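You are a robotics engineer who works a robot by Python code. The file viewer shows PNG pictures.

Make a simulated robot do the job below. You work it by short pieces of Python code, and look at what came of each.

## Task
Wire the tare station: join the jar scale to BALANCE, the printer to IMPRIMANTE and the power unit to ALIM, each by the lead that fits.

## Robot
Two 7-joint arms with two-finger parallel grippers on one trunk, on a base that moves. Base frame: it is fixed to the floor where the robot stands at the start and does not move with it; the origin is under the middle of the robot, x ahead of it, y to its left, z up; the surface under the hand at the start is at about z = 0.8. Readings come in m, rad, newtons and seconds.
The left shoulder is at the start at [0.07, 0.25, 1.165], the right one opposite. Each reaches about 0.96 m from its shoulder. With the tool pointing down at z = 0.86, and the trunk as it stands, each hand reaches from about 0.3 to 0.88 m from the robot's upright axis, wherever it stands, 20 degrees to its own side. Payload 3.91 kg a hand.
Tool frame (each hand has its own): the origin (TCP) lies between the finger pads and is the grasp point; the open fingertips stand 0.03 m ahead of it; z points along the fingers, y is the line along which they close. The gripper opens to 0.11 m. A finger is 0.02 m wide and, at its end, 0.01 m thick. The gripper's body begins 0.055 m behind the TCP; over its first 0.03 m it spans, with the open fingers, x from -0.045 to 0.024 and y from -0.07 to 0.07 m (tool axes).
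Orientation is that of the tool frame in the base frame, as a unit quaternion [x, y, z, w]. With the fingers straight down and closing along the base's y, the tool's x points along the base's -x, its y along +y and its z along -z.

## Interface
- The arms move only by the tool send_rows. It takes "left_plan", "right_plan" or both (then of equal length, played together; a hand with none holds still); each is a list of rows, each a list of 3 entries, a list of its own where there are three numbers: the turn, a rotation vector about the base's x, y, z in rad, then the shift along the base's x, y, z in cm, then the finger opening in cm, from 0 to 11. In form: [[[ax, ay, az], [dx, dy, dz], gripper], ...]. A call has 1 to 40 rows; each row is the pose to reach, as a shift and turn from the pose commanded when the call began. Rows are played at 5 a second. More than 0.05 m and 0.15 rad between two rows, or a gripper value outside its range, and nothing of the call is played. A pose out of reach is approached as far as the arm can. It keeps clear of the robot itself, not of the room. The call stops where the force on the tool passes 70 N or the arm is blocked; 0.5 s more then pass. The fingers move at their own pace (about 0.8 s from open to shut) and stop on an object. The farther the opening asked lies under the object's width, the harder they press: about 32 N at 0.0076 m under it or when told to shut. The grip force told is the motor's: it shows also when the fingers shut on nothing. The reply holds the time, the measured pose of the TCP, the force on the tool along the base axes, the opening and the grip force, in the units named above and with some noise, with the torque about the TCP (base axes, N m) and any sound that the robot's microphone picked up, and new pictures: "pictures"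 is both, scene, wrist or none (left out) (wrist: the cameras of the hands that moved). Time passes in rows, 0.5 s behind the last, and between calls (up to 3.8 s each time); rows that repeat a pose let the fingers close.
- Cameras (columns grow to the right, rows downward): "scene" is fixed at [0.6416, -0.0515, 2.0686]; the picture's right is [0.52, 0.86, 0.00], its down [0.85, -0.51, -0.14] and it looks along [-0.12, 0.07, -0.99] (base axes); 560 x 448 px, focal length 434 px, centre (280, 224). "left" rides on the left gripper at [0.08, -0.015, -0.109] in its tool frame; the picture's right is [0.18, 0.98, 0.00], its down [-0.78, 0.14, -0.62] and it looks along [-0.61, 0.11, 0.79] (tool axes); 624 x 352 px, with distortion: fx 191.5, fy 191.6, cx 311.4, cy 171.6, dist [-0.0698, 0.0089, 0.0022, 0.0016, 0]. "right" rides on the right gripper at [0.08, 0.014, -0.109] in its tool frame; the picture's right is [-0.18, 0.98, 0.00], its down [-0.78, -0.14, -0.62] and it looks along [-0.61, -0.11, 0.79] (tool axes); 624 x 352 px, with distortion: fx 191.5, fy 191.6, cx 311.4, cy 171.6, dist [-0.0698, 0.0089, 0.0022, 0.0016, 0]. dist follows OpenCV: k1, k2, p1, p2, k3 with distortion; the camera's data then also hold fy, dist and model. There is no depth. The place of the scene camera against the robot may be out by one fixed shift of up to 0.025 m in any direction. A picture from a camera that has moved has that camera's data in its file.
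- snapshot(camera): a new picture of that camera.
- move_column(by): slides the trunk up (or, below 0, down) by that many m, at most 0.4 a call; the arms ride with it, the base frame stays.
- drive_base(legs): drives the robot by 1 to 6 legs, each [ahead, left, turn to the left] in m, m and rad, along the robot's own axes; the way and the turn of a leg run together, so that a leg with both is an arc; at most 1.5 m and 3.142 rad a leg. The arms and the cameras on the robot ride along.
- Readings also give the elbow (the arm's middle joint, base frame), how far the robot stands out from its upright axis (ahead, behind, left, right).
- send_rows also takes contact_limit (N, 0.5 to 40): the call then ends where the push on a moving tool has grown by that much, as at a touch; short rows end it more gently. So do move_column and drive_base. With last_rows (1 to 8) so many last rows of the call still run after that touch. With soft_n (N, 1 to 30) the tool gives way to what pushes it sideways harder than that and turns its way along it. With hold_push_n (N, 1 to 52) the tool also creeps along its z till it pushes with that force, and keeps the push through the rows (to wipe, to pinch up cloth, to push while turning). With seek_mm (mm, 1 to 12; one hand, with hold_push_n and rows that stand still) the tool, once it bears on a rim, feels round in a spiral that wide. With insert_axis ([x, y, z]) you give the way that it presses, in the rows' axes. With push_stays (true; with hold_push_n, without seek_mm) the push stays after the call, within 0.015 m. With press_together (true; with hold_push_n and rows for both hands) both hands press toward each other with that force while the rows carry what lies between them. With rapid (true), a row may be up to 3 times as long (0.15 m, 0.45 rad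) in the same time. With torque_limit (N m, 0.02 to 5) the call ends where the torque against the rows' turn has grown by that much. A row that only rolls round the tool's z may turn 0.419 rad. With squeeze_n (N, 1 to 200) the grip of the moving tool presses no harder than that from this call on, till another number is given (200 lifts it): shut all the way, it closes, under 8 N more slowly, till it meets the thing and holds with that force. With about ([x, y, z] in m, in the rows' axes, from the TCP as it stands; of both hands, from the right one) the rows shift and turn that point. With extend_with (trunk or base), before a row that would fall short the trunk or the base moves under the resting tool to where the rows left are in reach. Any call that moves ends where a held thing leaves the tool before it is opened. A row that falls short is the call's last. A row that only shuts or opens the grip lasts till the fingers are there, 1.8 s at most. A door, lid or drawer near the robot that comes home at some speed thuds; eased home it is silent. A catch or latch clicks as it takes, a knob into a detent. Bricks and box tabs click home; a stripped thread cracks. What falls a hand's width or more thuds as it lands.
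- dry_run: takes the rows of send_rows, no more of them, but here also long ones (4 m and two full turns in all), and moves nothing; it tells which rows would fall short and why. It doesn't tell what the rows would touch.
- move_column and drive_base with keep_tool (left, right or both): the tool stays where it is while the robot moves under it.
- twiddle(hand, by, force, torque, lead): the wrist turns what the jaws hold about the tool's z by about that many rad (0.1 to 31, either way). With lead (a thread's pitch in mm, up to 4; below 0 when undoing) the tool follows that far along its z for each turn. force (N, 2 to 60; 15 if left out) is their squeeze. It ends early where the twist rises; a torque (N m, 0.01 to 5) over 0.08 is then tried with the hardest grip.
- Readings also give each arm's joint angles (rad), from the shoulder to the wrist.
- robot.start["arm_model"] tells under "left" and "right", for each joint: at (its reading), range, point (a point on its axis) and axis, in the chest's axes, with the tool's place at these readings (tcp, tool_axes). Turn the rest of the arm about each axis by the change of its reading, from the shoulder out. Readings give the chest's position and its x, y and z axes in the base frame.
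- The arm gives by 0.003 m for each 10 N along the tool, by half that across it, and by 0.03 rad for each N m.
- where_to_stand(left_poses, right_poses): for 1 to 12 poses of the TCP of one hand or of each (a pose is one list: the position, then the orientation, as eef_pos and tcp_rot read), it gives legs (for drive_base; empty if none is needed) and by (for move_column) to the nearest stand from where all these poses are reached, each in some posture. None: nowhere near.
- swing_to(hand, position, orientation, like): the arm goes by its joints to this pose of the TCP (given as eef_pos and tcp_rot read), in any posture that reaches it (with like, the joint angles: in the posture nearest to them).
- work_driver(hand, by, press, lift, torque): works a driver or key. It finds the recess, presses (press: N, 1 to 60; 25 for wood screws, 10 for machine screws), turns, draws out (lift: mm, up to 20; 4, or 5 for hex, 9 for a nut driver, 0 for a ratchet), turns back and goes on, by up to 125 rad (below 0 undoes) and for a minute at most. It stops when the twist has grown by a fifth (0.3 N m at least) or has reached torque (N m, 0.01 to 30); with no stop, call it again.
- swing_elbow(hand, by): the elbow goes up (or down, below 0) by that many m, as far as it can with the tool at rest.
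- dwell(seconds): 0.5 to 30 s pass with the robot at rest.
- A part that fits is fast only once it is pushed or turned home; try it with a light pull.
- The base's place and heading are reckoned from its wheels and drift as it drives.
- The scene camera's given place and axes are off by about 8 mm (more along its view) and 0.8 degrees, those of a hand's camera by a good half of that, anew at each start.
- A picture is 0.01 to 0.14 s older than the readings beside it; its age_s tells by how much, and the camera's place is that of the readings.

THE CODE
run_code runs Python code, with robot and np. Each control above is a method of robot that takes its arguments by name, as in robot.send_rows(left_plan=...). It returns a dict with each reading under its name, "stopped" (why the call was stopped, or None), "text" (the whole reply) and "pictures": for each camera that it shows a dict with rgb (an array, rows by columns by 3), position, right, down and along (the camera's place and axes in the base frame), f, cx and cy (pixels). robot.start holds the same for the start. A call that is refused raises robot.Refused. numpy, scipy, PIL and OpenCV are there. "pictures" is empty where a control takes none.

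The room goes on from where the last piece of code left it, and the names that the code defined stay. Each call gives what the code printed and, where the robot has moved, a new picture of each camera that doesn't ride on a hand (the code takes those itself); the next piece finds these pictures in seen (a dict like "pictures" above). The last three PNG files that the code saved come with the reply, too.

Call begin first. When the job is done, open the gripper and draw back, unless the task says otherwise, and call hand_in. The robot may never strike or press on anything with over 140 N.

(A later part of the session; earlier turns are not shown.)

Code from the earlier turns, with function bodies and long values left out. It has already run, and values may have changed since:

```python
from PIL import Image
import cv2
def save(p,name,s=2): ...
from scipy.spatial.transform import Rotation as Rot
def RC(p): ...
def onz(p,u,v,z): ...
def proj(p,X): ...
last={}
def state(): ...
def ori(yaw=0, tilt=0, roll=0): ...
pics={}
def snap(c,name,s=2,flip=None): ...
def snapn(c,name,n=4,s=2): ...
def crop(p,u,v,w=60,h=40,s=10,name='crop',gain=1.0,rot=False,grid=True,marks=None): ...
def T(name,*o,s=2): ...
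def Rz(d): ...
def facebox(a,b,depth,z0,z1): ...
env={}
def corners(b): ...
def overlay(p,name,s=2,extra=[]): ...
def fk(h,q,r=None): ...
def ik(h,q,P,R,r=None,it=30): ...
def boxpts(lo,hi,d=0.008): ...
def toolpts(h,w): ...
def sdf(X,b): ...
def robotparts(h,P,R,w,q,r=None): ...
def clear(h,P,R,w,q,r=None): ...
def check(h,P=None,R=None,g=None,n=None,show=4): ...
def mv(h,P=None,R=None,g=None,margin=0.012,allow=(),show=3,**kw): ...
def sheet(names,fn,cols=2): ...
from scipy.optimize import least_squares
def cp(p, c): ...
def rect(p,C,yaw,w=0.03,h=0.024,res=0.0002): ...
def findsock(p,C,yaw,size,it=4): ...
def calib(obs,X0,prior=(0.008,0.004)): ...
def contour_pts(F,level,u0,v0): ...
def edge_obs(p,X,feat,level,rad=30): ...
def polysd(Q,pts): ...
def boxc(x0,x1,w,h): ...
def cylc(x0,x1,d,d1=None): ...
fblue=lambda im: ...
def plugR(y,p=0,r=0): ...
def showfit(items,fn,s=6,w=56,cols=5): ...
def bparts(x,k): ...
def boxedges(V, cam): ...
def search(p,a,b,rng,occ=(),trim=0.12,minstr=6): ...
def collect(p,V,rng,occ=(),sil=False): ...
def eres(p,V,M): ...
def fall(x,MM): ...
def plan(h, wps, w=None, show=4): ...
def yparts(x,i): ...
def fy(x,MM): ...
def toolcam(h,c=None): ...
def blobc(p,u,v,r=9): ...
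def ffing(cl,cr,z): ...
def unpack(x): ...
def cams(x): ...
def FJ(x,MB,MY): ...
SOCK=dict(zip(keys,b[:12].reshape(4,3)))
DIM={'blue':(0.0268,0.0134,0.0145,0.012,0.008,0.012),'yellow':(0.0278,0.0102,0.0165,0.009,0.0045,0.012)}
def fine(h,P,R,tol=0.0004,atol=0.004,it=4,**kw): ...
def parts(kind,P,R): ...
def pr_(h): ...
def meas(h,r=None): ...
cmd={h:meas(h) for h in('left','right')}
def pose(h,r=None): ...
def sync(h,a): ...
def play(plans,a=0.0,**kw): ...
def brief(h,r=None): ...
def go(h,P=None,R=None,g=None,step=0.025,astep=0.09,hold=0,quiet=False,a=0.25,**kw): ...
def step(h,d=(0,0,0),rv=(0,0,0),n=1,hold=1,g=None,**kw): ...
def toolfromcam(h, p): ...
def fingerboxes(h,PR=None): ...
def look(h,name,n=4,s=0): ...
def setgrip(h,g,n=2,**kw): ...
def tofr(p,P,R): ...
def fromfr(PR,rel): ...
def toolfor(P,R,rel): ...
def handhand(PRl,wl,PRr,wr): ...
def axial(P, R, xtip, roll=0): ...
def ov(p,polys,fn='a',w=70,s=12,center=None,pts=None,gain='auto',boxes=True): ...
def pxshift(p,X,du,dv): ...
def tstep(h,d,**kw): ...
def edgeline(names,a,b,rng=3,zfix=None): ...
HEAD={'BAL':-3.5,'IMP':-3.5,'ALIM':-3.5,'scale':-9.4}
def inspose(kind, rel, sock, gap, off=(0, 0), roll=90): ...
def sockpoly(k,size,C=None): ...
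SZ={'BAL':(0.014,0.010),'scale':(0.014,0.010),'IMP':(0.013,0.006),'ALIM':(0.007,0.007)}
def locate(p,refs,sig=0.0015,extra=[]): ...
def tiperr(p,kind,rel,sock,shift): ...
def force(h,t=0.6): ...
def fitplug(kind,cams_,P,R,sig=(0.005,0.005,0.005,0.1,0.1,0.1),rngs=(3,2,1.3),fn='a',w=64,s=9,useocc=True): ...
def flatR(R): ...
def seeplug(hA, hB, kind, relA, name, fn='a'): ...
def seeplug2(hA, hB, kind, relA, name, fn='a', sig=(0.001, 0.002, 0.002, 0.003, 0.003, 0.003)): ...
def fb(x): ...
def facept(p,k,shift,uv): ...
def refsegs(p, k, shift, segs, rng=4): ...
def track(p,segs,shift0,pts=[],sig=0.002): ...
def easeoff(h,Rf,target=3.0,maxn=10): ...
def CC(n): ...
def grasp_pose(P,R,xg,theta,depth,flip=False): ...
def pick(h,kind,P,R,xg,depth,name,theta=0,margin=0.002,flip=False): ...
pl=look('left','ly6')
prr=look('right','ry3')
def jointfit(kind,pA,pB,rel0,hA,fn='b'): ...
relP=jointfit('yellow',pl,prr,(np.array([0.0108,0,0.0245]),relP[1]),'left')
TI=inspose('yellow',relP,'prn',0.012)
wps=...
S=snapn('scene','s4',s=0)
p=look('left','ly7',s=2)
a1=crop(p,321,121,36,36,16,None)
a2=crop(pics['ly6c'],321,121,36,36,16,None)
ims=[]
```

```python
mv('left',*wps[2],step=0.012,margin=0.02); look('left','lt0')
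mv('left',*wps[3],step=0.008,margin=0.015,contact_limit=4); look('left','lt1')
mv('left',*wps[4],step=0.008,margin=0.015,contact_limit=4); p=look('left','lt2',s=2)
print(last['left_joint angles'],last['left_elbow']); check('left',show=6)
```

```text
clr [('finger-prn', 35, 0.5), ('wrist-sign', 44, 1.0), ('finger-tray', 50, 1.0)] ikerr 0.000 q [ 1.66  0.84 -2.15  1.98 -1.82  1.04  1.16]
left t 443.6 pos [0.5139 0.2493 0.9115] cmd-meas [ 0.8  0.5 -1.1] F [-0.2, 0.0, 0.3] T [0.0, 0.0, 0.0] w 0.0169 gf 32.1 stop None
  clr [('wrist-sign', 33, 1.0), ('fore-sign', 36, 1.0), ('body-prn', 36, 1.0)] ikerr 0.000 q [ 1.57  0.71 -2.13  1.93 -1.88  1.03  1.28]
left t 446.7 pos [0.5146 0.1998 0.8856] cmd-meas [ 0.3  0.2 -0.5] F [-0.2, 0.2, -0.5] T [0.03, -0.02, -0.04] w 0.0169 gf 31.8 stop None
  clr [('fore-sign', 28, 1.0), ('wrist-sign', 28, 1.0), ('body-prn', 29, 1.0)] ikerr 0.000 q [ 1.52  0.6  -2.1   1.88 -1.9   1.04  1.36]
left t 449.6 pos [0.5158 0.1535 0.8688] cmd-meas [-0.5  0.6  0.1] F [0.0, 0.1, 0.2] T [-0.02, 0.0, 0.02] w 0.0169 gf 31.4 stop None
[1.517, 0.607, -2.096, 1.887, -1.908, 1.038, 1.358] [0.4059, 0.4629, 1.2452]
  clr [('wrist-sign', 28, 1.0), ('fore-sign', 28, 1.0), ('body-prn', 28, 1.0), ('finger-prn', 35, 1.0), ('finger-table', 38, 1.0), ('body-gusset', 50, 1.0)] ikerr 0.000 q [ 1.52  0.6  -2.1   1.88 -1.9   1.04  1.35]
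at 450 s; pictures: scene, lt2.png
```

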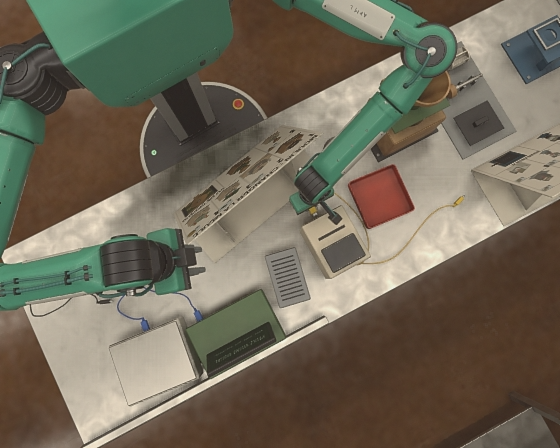

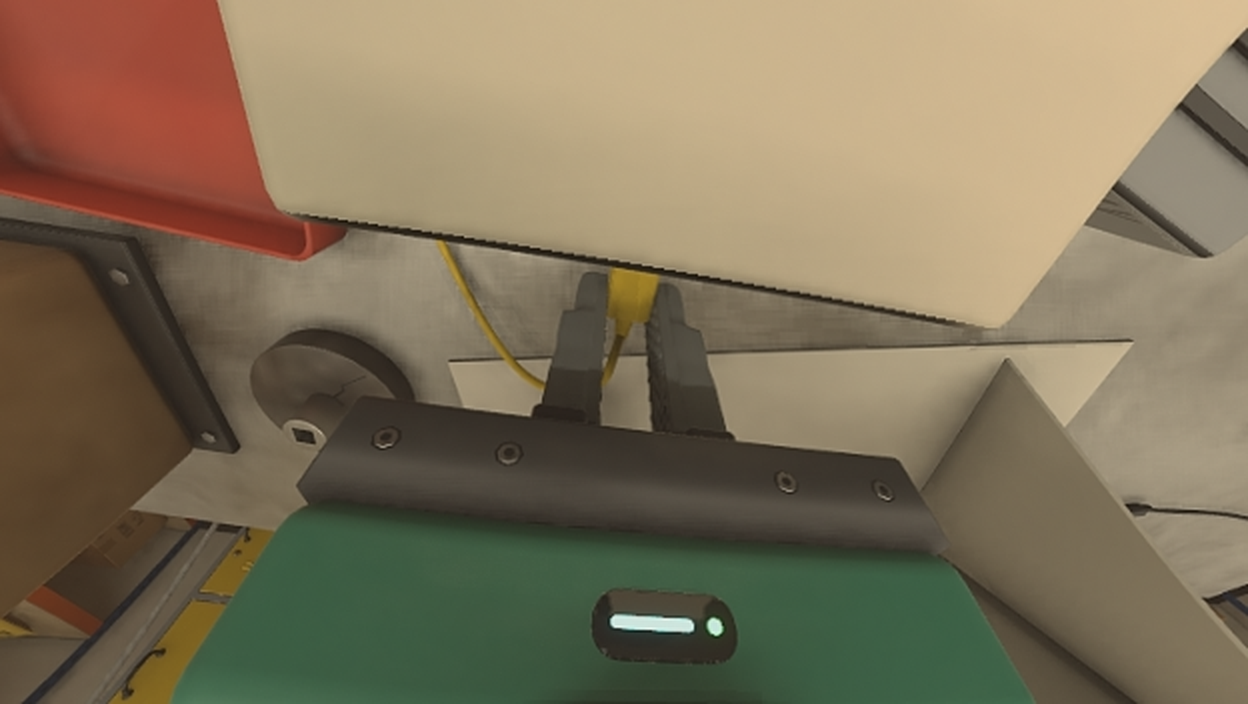

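```python
def boxlines(k,hw,zt,r,dy=0,dh=0,depth=0.10):
    Rk=Rz(HEAD[k]+dh); f=lambda *a:SOCK[k]+Rk.apply(np.array(a)+[0,dy,0])
    return {'TL':(f(0.008,hw-r,zt-r),f(depth,hw-r,zt-r),Rk.apply([0,1,1])),'TR':(f(0.008,-hw+r,zt-r),f(depth,-hw+r,zt-r),Rk.apply([0,-1,1])),
            'TF':(f(r,-hw+0.008,zt-r),f(r,hw-0.008,zt-r),Rk.apply([-1,0,1])),'VL':(f(r,hw-r,-0.03),f(r,hw-r,zt-0.008),Rk.apply([-1,1,0])),'VR':(f(r,-hw+r,-0.03),f(r,-hw+r,zt-0.008),Rk.apply([-1,-1,0]))}
def silline(p,L,r,x):
    A,B,out=L; A=A+x;B=B+x; n=np.cross(B-A,A-p['position']);n/=np.linalg.norm(n); n*=np.sign(n@out)
    return A+n*r,B+n*r
def silobs(p,L,r,x,g):
    A,B=silline(p,L,r,x); O=[]
    for t0 in np.linspace(0,1,9)[:-1]:
        a=A+(B-A)*t0;b=A+(B-A)*(t0+0.125); c=(np.array([a,b])-p['position'])@RC(p)
        if (np.hypot(c[:,0],c[:,1])>2.2*c[:,2]).any(): continue
        uv=proj(p,np.array([a,b]))
        if uv[:,1].max()>192+ (uv[:,0].mean()-180)*0.095*(1 if p['hand']=='left' else 0): continue
        O+=[[t0+0.125*f,*Q,*nn] for f,Q,nn in search(p,a,b,g,occ=[proj(p,f_) for f_ in p['occ']] if p.get('useocc',True) else [],trim=0.1,minstr=8)]
    return np.array(O).reshape(-1,5)
def silres(p,L,r,x,M):
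    if not len(M): return np.zeros(0)
    A,B=silline(p,L,r,x); e=((proj(p,A+M[:,:1]*(B-A))-M[:,1:3])*M[:,3:5]).sum(1)/0.4
    return np.sign(e)*np.sqrt(np.log1p(e*e))*2.0/np.sqrt(len(e))
VW={'lk1c':['TL','VL'],'lk2c':['TL','TR','VL','VR'],'lk3c':['VR'],'lk4c':['VR'],'ly7c':['TR','TF'],'lt0c':['TF'],'lt1c':['TF','TR','TL'],'lt2c':['TF','TR','TL']}
for n in VW: pics[n]['hand']='left'; pics[n]['useocc']=n.startswith('lk')
SO={n:findsock(pics[n],SOCK['prn'],HEAD['prn'],SZ['prn'])[0] for n in VW if n.startswith('lk')}
x=np.r_[0.061,0.081,0.003,0,0,np.zeros(3*len(VW))]
for g in (6,4,2,1.3):
    Ls=boxlines('prn',*x[:5]); MM={(n,e):silobs(pics[n],Ls[e],x[2],x[5+3*i:8+3*i],g if n[1]=='t' else min(g,2.5)) for i,n in enumerate(VW) for e in VW[n]}
    def fun(x):
        Ls=boxlines('prn',*x[:5]); r=[]
        for i,n in enumerate(VW):
            d=x[5+3*i:8+3*i]; r+=[silres(pics[n],Ls[e],x[2],d,MM[(n,e)]) for e in VW[n]]
            if n in SO: r.append((proj(pics[n],SOCK['prn']+d)[0]-SO[n])/0.2)
        return np.concatenate(r+[x[5:]/0.0009,[(x[2]-0.003)/0.001,x[3]/0.0002]])
    s=least_squares(fun,x,x_scale=np.r_[[0.001]*4,0.1,[0.001]*(3*len(VW))]); x=s.x
sd=np.sqrt(np.diag(np.linalg.inv(s.jac.T@s.jac)))
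print(x[:5],sd[:5],s.cost);print((x[5:]*1000).reshape(-1,3).round(1),sd[-3:]);print({k:len(v) for k,v in MM.items()})
PRN=x[:5].copy(); HEAD['prn']+=PRN[4];PRN[4]=0; sh=x[-3:].copy()
e=tiperr(pics['lt2c'],'yellow',relP,'prn',sh)
Ls=boxlines('prn',*PRN); ims=[]
for i,n in enumerate(VW):
    im=np.clip(pics[n]['rgb'],0,255).astype(np.uint8).copy()
    for e_ in VW[n]:
        for m in MM[(n,e_)]: cv2.circle(im,(int(round(m[1])),int(round(m[2]))),1,(0,255,0),-1)
    ims.append(im[:220])
Image.fromarray(np.vstack([np.hstack(ims[i:i+2]) for i in range(0,8,2)])).save('a.png')
```

```text
[ 0.0617  0.0831  0.0041  0.0001 -0.2307] [0.0004 0.0006 0.0007 0.0002 0.0965] 25.400013857183225
[[-0.2  0.1  0.7]
 [ 0.   0.1 -0.8]
 [ 0.4  0.1  0.1]
 [-0.  -0.1  0.1]
 [ 1.1  0.4 -0.6]
 [ 3.  -0.1 -0.4]
 [ 3.1 -0.3  0.7]
 [ 1.1 -0.1 -0.4]] [0.0004 0.0009 0.0008]
{('lk1c', 'TL'): 31, ('lk1c', 'VL'): 23, ('lk2c', 'TL'): 30, ('lk2c', 'TR'): 1, ('lk2c', 'VL'): 11, ('lk2c', 'VR'): 10, ('lk3c', 'VR'): 0, ('lk4c', 'VR'): 18, ('ly7c', 'TR'): 56, ('ly7c', 'TF'): 64, ('lt0c', 'TF'): 98, ('lt1c', 'TF'): 144, ('lt1c', 'TR'): 48, ('lt1c', 'TL'): 36, ('lt2c', 'TF'): 202, ('lt2c', 'TR'): 0, ('lt2c', 'TL'): 0}
 tip vs socket mm (fwd,left,up) [-14.3  -1.4   5. ] axis [ 1.     0.    -0.006] wide [ 0.    -1.     0.002]
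at 450 s; pictures: a.png
```

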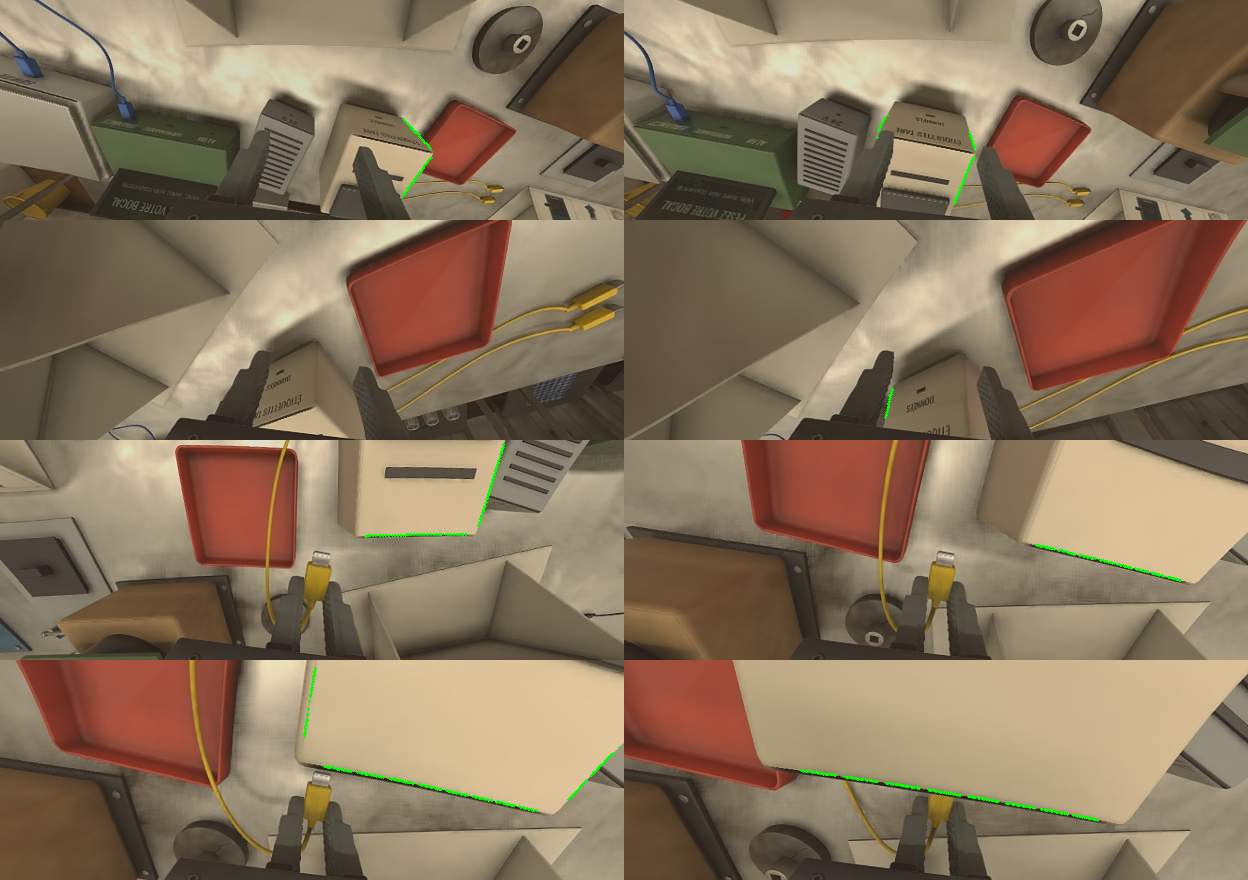

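```python
Rk=Rz(HEAD['prn'])
def bp(p,u,v,z=0.921): return (Rk.inv().apply(onz(p,u,v,z)-SOCK['prn'])*1000).round(1)
p=pics['lt2c']
for uv in [(109,2),(133,93),(622,16),(503,159),(200,116.5),(400,148)]: print(uv,bp(p,*uv))
p1=pics['ly7c']
for uv in [(503,2),(477,88),(360,3),(355,90),(420,95.5)]: print(uv,bp(p1,*uv))
Image.fromarray(np.vstack([np.hstack([crop(p,140,95,50,40,12,None),crop(p,495,152,50,40,12,None)]),np.hstack([crop(pics['lk2c'],345,150,25,20,24,None),crop(pics['r4c'],610,165,25,20,24,None)])])).save('a.png')
```

```text
(109, 2) [27.4 64.7 81.2]
(133, 93) [ 5.5 64.5 81.2]
(622, 16) [ 48.6 -64.2  81.2]
(503, 159) [  4.2 -63.   81.2]
(200, 116.5) [ 0.9 44.6 81.2]
(400, 148) [  1.1 -21.2  81.2]
(503, 2) [ 77.4 -59.1  81.2]
(477, 88) [  7.4 -59.6  81.2]
(360, 3) [74.7 63.8 81.2]
(355, 90) [ 7.  64.1 81.2]
(420, 95.5) [ 0.5 -1.1 81.2]
at 450 s; pictures: a.png
```

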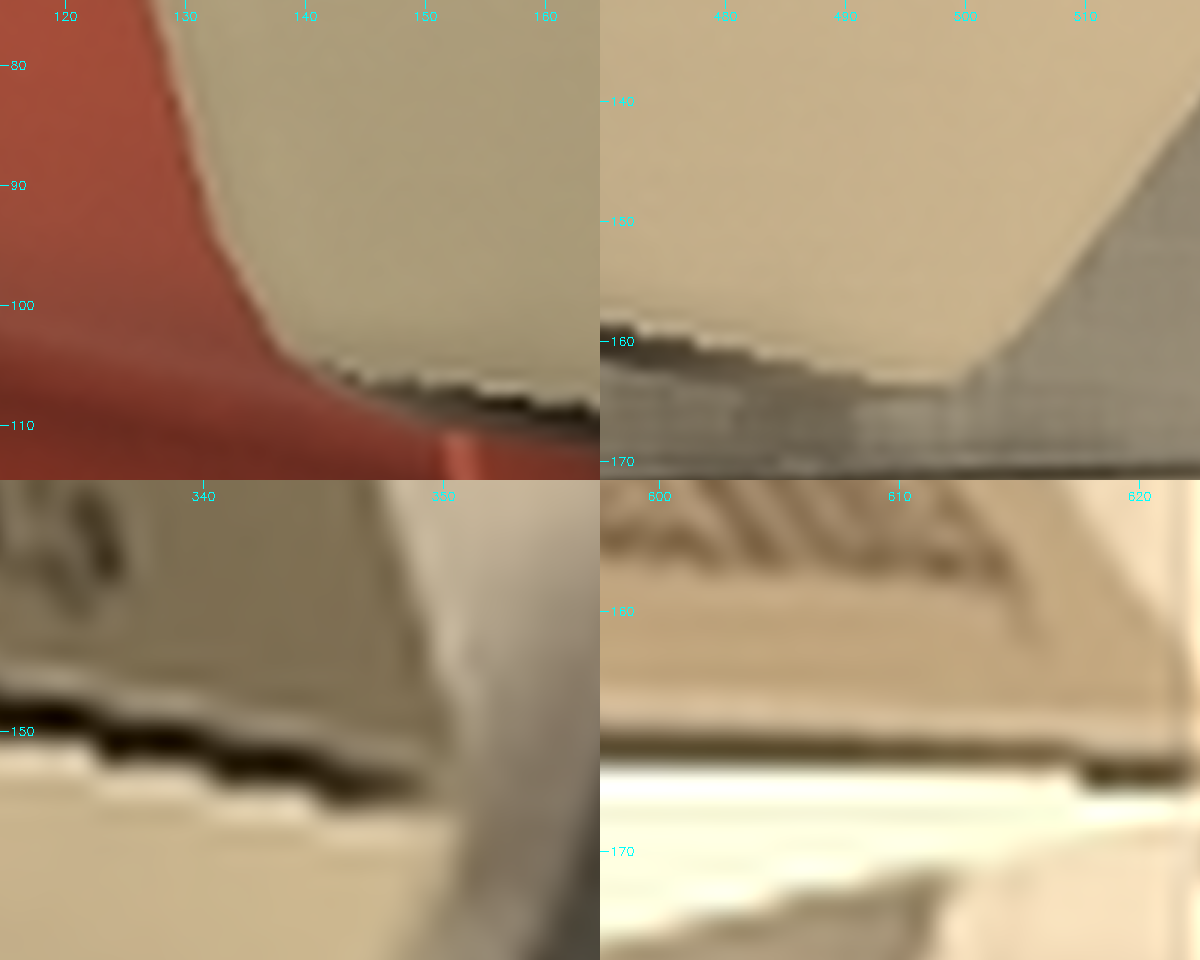

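```python
env['prn']=facebox([0.559,0.089],[0.5645,0.216],0.165,0.8,0.926)
names=['lt1c','lt2c']
for i,d in enumerate([(0,0.004,0.003),(0.002,-0.007,0),(0,0,-0.006),(0,0.006,0),(0.002,-0.002,-0.002)]):
    step('left',d,hold=1,contact_limit=4); q=look('left','lu%d'%i,n=2); names.append('lu%dc'%i)
def toplines(k,hw,zt,xf,dy=0,dh=0):
    Rk=Rz(HEAD[k]+dh); f=lambda *a:SOCK[k]+Rk.apply(np.array(a)+[0,dy,0]); z=np.array([0,0,1.])
    return {'TL':(f(0.010,hw,zt),f(0.06,hw,zt),z),'TR':(f(0.010,-hw,zt),f(0.06,-hw,zt),z),'TF':(f(xf,-hw+0.01,zt),f(xf,hw-0.01,zt),z)}
for n in names: pics[n]['hand']='left'; pics[n]['useocc']=False
VW={n:['TL','TR','TF'] for n in names}; VW['lt1c']=['TR','TF']
x=np.r_[0.0603,0.0853,0.003,0,0,np.zeros(3*len(VW))]
for g in (7,4,2,1.3):
    Ls=toplines('prn',*x[:5]); MM={(n,e):silobs(pics[n],Ls[e],0,x[5+3*i:8+3*i],g) for i,n in enumerate(VW) for e in VW[n]}
    def fun(x):
        Ls=toplines('prn',*x[:5]); r=[]
        for i,n in enumerate(VW): r+=[silres(pics[n],Ls[e],0,x[5+3*i:8+3*i],MM[(n,e)]) for e in VW[n]]
        return np.concatenate(r+[x[5:]/0.0009,[(x[1]-0.0853)/0.0005]])
    s=least_squares(fun,x,x_scale=np.r_[[0.001]*4,0.1,[0.001]*(3*len(VW))]); x=s.x
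sd=np.sqrt(np.diag(np.linalg.inv(s.jac.T@s.jac)))
print(x[:5],sd[:5],s.cost);print((x[5:]*1000).reshape(-1,3).round(1));print([len(v) for k,v in MM.items()])
for i,n in enumerate(VW): print(n,((pics[n]['tool'][0]-x[5+3*i:8+3*i]-pics[n]['cmd'][0])*1000).round(1))
PRN=x[:5].copy(); sh=x[-3:].copy()
```

```text
[0.0595 0.0853 0.0037 0.0017 0.0114] [0.0007 0.0005 0.0004 0.0004 0.0564] 8.804889865326524
[[ 0.6  0.3 -0.7]
 [-0.2 -0.1  0.2]
 [ 0.4  0.1  0.7]
 [-0.5 -0.2  0.2]
 [-1.1 -0.3 -0.7]
 [ 0.2  0.2 -0.5]
 [ 0.6 -0.1  0.8]]
[51, 140, 53, 114, 204, 52, 108, 196, 54, 122, 196, 60, 115, 207, 59, 99, 202, 64, 9, 215]
lt1c [-1.7  0.2  0.3]
lt2c [-1.  -0.8 -0.3]
lu0c [-1.2 -0.4 -1. ]
lu1c [-1.2  0.3 -0.4]
lu2c [-1.1  0.2  0.5]
lu3c [-0.6  0.2  0.7]
lu4c [-2.   2.2 -1.6]
at 457 s; pictures: scene
```

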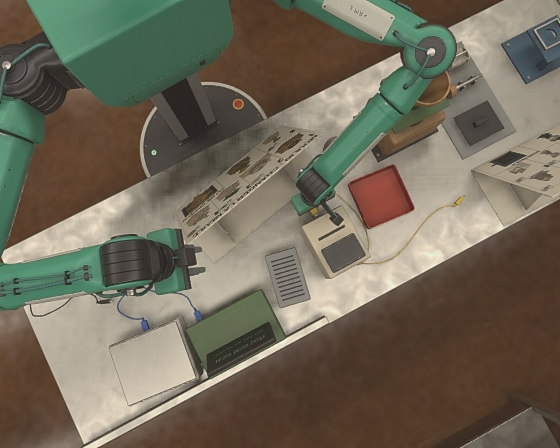

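```python
SOCK['prn']=SOCK['prn']+Rz(HEAD['prn']).apply([0,PRN[3],0]); PRN[3]=0; HEAD['prn']+=PRN[4];PRN[4]=0
def trackprn(p,x0=np.zeros(3),gs=(10,5,2,1.3),sig=0.003):
    p['hand']='left';p['useocc']=False; Ls=toplines('prn',*PRN); x=np.array(x0,float)
    for g in gs:
        M={e:silobs(p,Ls[e],0,x,g) for e in Ls}
        s_=least_squares(lambda y:np.concatenate([silres(p,Ls[e],0,y,M[e]) for e in Ls]+[(y-x0)/sig]),x,x_scale=0.001); x=s_.x
    print(' prn shift',(x*1000).round(1),[len(m) for m in M.values()],round(s_.cost,1)); return x
sh=trackprn(pics['lu4c']); e=tiperr(pics['lu4c'],'yellow',relP,'prn',sh)
Rf=Rz(HEAD['prn'])
for tgt in (-0.005,-0.003):
    step('left',Rf.apply(np.array([tgt,0,0])-e),n=3,hold=1,contact_limit=4); brief('left')
    p=look('left','lv1',n=2); sh=trackprn(p); e=tiperr(p,'yellow',relP,'prn',sh)
save(p,'a',2)
```

```text
prn shift [-0.3  1.9 -1.3] [65, 99, 207] 0.9
 tip vs socket mm (fwd,left,up) [-9.1 -0.6  0.3] axis [ 1.     0.001 -0.005] wide [ 0.001 -1.     0.002]
left t 457.8 pos [0.5233 0.1563 0.8633] cmd-meas [ 0.1 -0.8  0.3] F [0.1, -0.4, -0.8] T [0.02, 0.0, 0.02] w 0.0169 gf 31.7 stop None
 prn shift [-1.   0.2  0.8] [78, 106, 197] 0.7
 tip vs socket mm (fwd,left,up) [-4.6 -0.  -0.4] axis [ 1.     0.003 -0.005] wide [ 0.003 -1.     0.003]
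left t 459.3 pos [0.5248 0.1545 0.8634] cmd-meas [0.2 1.  0.6] F [-0.1, 0.6, 0.4] T [-0.04, 0.0, -0.01] w 0.0169 gf 32.2 stop None
 prn shift [-0.7  2.2  0.1] [79, 105, 190] 1.0
 tip vs socket mm (fwd,left,up) [-3.5 -0.1 -0.2] axis [ 1.     0.002 -0.004] wide [ 0.002 -1.     0.001]
Traceback (most recent call last):
  File "code92", line 14, in <module>
    save(p,'a',2)
    ~~~~^^^^^^^^^
  File "code1", line 7, in save
    im=im.resize((int(im.width*s),int(im.height*s)),Image.LANCZOS); im.save(name)
                                                                    ~~~~~~~^^^^^^
ValueError: unknown file extension:
at 460 s; pictures: scene
```

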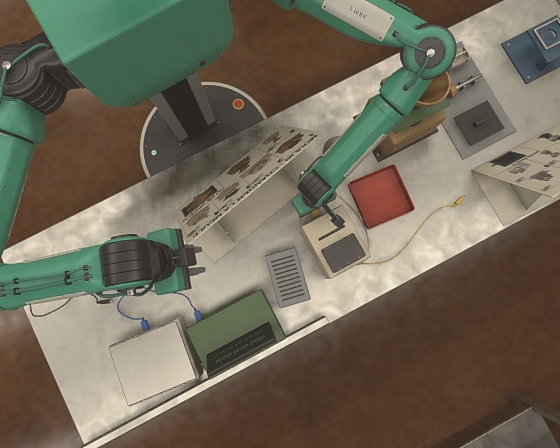

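```python
r=step('left',Rf.apply([0.010,0,0.0002]),n=10,hold=0,contact_limit=4); brief('left'); print(force('left'))
p=look('left','lv2',n=2); sh=trackprn(p); e=tiperr(p,'yellow',relP,'prn',sh)
save(p,'a.png',2)
```

```text
left t 462.0 pos [0.5298 0.156  0.864 ] cmd-meas [0. 0. 0.] F [0.7, -1.5, -1.6] T [-0.02, 0.04, -0.02] w 0.0169 gf 32.0 stop stopped in row 8 (left hand): the force on the tool changed by as much as was asked; the commanded pose now lies on the row's line, as far along as the tool got
(array([-0.9, -1.9, -0.9]), array([-0.06,  0.02, -0.04]))
 prn shift [-0.9  2.5 -0.7] [91, 117, 138] 1.5
 tip vs socket mm (fwd,left,up) [ 1.8  0.6 -0.4] axis [ 1.    -0.    -0.005] wide [-0.    -1.     0.004]
at 463 s; pictures: scene, a.png
```

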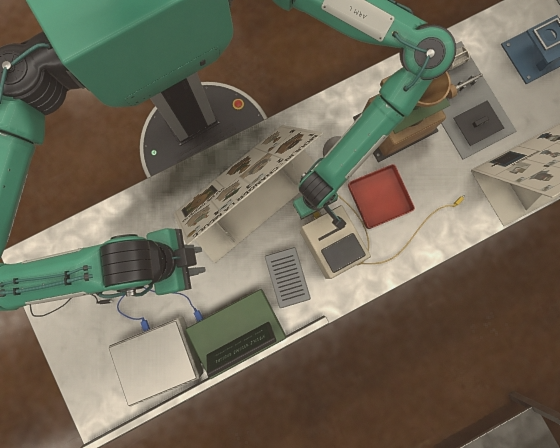

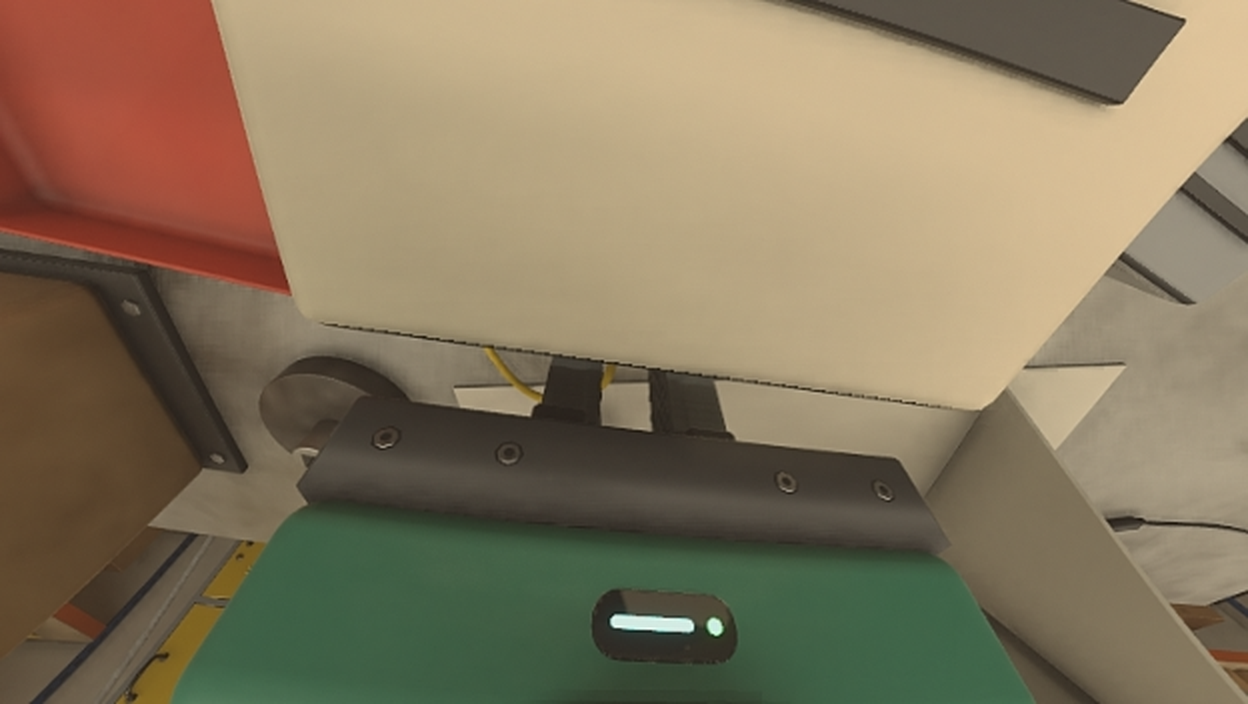

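```python
step('left',Rf.apply([0,-0.0005,-0.0003]))
r=step('left',Rf.apply([0.009,0,0]),n=9,hold=0,contact_limit=8); brief('left'); print(force('left'))
p=look('left','lv3',n=2); sh=trackprn(p,sh); e=tiperr(p,'yellow',relP,'prn',sh)
save(p,'a.png',2)
```

```text
left t 465.7 pos [0.534  0.1553 0.8637] cmd-meas [0. 0. 0.] F [-0.3, -0.2, -1.9] T [-0.01, 0.06, -0.05] w 0.0168 gf 32.5 stop stopped in row 8 (left hand): the force on the tool changed by as much as was asked; the commanded pose now lies on the row's line, as far along as the tool got
(array([-1.6, -0.6, -0.8]), array([-0.05,  0.07, -0.03]))
 prn shift [-0.6  0.5  0.3] [99, 121, 164] 2.5
 tip vs socket mm (fwd,left,up) [ 4.6 -0.2 -0.4] axis [ 1.    -0.    -0.006] wide [-0.    -1.     0.004]
at 467 s; pictures: scene, a.png
```

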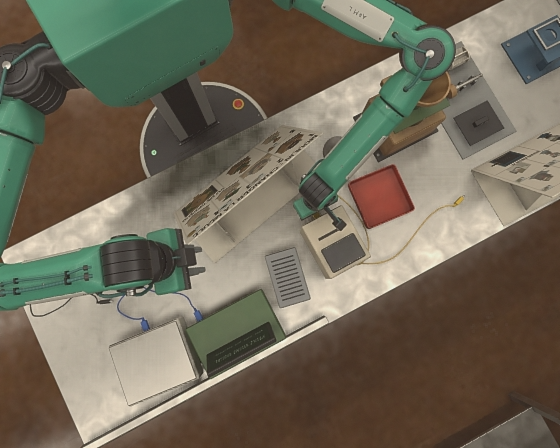

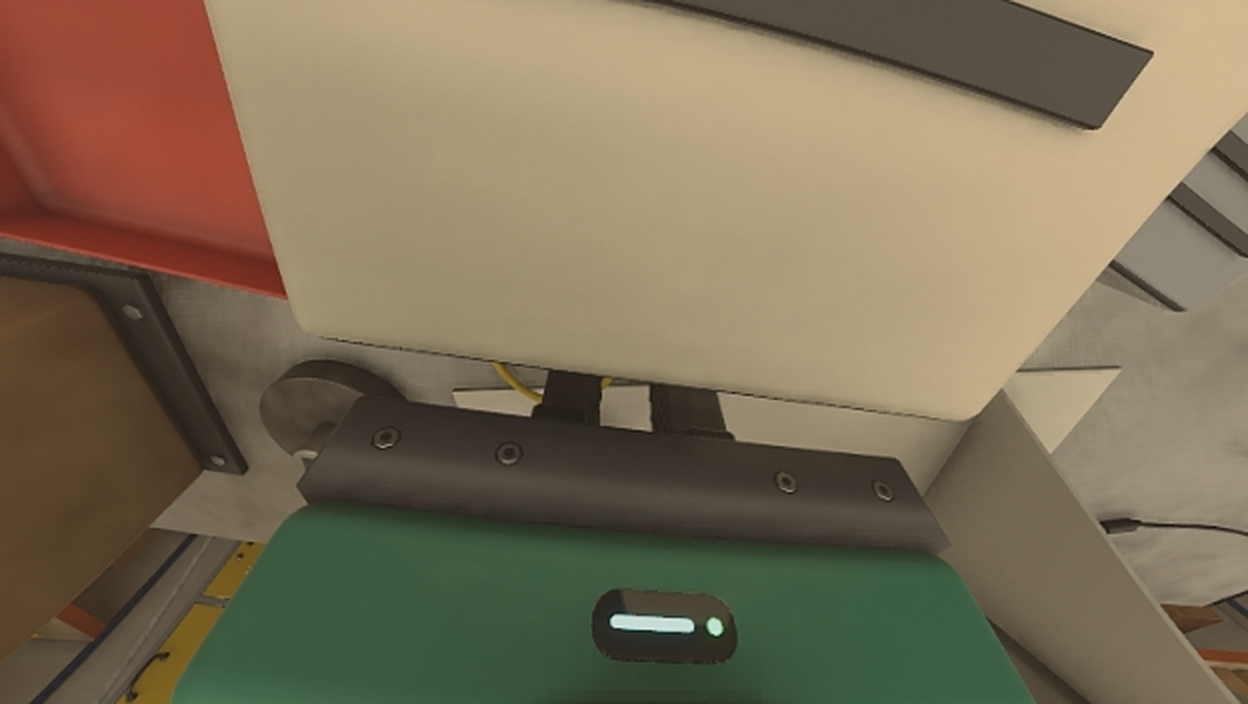

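```python
r=step('left',Rf.apply([0.010,0,-0.0002]),n=10,hold=0,contact_limit=15); brief('left'); print(force('left'))
p=look('left','lv4',n=2); sh=trackprn(p,sh); e=tiperr(p,'yellow',relP,'prn',sh)
save(p,'a.png',2)
```

```text
left t 469.1 pos [0.5376 0.154  0.8644] cmd-meas [0. 0. 0.] F [-13.5, 3.6, 3.8] T [0.07, 0.2, 0.09] w 0.0168 gf 31.7 stop None
   >> heard: snap
(array([-14.3,   3.4,   4.7]), array([0.  , 0.19, 0.11]))
 prn shift [ 0.7 -0.1 -0.9] [107, 126, 117] 1.9
 tip vs socket mm (fwd,left,up) [ 8.9 -0.3 -0.4] axis [ 1.     0.003 -0.016] wide [ 0.003 -1.     0.   ]
at 470 s; pictures: scene, a.png
```

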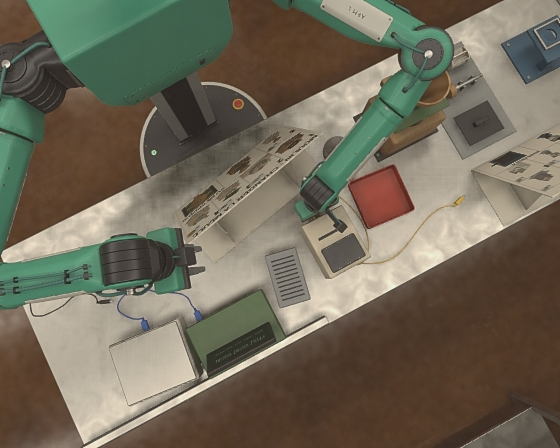

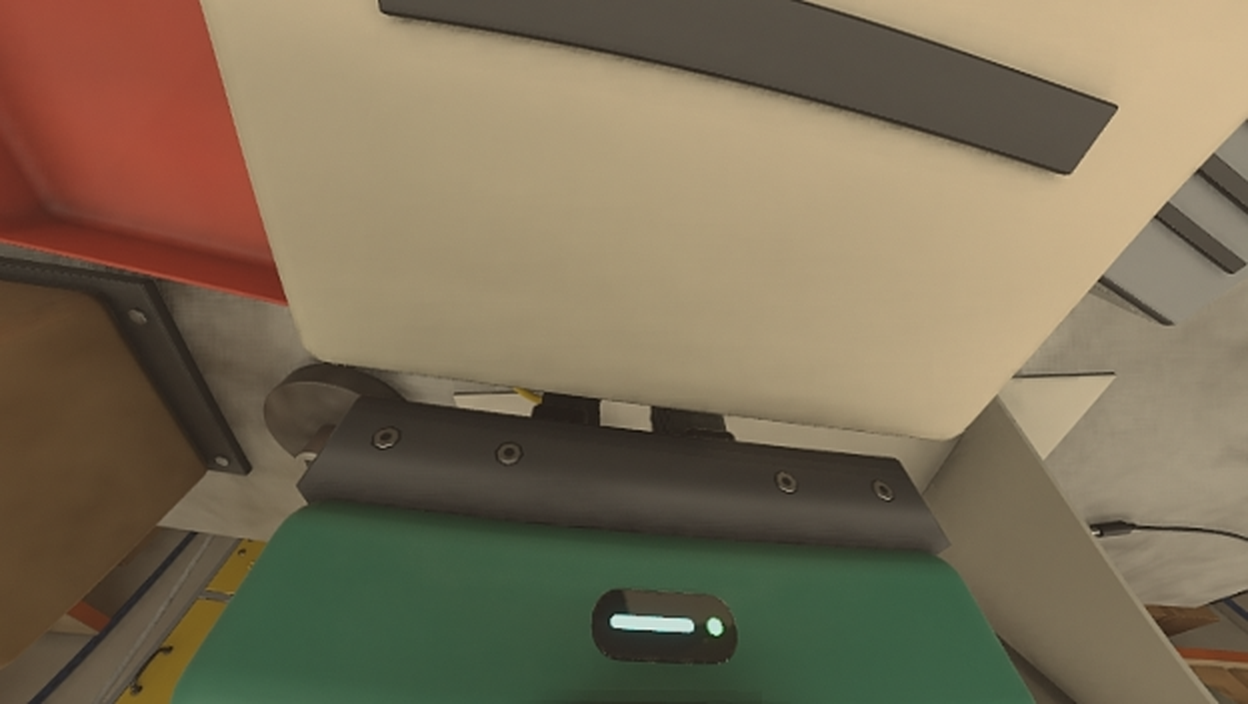

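```python
f=easeoff('left',Rf,target=2.0)
p=look('left','lv5',n=2); sh=trackprn(p,sh); e=tiperr(p,'yellow',relP,'prn',sh)
step('left',Rf.apply([0.0006,0,0])); print(force('left'))
setgrip('left',3.2,4); sync('left',1); brief('left')
step('left',[-0.006,0,0.035],n=5,contact_limit=4); brief('left')
P0,R0_=cmd['left']
mv('left',[0.525,0.155,1.0],R0_,step=0.015,margin=0.012)
mv('left',[0.54,0.17,1.12],R0_,step=0.02)
mv('left',[0.55,0.18,1.14],ori(90,0),astep=0.12,g=7)
mv('left',[0.53,0.17,1.06],ori(0,0),astep=0.12,margin=0.025)
p=look('left','lk5',s=2); crop(p,*proj(p,SOCK['prn'])[0],70,60,12,'a')
```

```text
F [-13.6   1.7   3.9]
  F [-8.2  1.5  0.7]
  F [-2.8  1.2 -0.1]
  F [ 1.7 -1.7 -1. ]
  F [ 4.  -0.8  0.7]
 prn shift [ 0.   0.4 -1.5] [104, 126, 169] 2.2
 tip vs socket mm (fwd,left,up) [ 9.3 -0.4 -0.4] axis [1.    0.002 0.002] wide [ 0.002 -1.     0.003]
(array([ 3. , -0.8, -0.9]), array([-0.04, -0.04, -0.02]))
left t 478.0 pos [0.5361 0.155  0.8628] cmd-meas [0. 0. 0.] F [-0.4, -0.6, -0.4] T [0.03, -0.03, 0.0] w 0.0319 gf 0.1 stop None
left t 479.8 pos [0.5284 0.1547 0.8987] cmd-meas [ 1.7  0.3 -0.9] F [0.2, 0.0, 0.0] T [0.01, 0.0, 0.01] w 0.0319 gf 0.1 stop None
  clr [('finger-prn', 20, 0.1), ('body-prn', 42, 0.1), ('wrist-sign', 44, 0.1)] ikerr 0.000 q [ 1.72  0.67 -1.98  1.98 -1.68  1.2   1.28]
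left t 481.8 pos [0.525  0.1552 1.0015] cmd-meas [ 0.  -0.2 -1.1] F [0.3, 0.7, 0.3] T [0.0, 0.0, -0.03] w 0.0319 gf 0.1 stop None
  clr [('body-sign', 51, 0.1), ('finger-prn', 61, 0.1), ('finger-sign', 82, 0.1)] ikerr 0.000 q [ 1.91  0.73 -1.89  1.97 -1.45  1.36  1.16]
left t 483.5 pos [0.5393 0.1692 1.1206] cmd-meas [ 0.5  0.6 -0.4] F [0.1, -0.5, 1.5] T [-0.01, -0.03, -0.04] w 0.0319 gf 0.0 stop None
  clr [('finger-sign', 90, 0.6), ('body-sign', 126, 0.0), ('finger-gusset', 143, 0.6)] ikerr 0.000 q [ 1.86  0.73 -1.79  1.88 -1.38  1.48 -0.45]
left t 486.5 pos [0.5505 0.1795 1.1398] cmd-meas [-0.4  0.4  0.1] F [0.1, -0.3, 0.1] T [-0.02, -0.01, 0.03] w 0.0697 gf 0.1 stop None
  clr [('finger-sign', 85, 0.4), ('body-sign', 90, 1.0), ('cam-sign', 92, 1.0)] ikerr 0.000 q [ 1.71  0.73 -1.81  1.95 -1.53  1.4  -1.94]
left t 489.6 pos [0.5298 0.1686 1.0601] cmd-meas [ 0.1  1.1 -0.1] F [-0.3, -0.4, -0.7] T [0.0, -0.01, 0.0] w 0.0697 gf 0.0 stop None
at 490 s; pictures: scene, lk5.png, a.png
```

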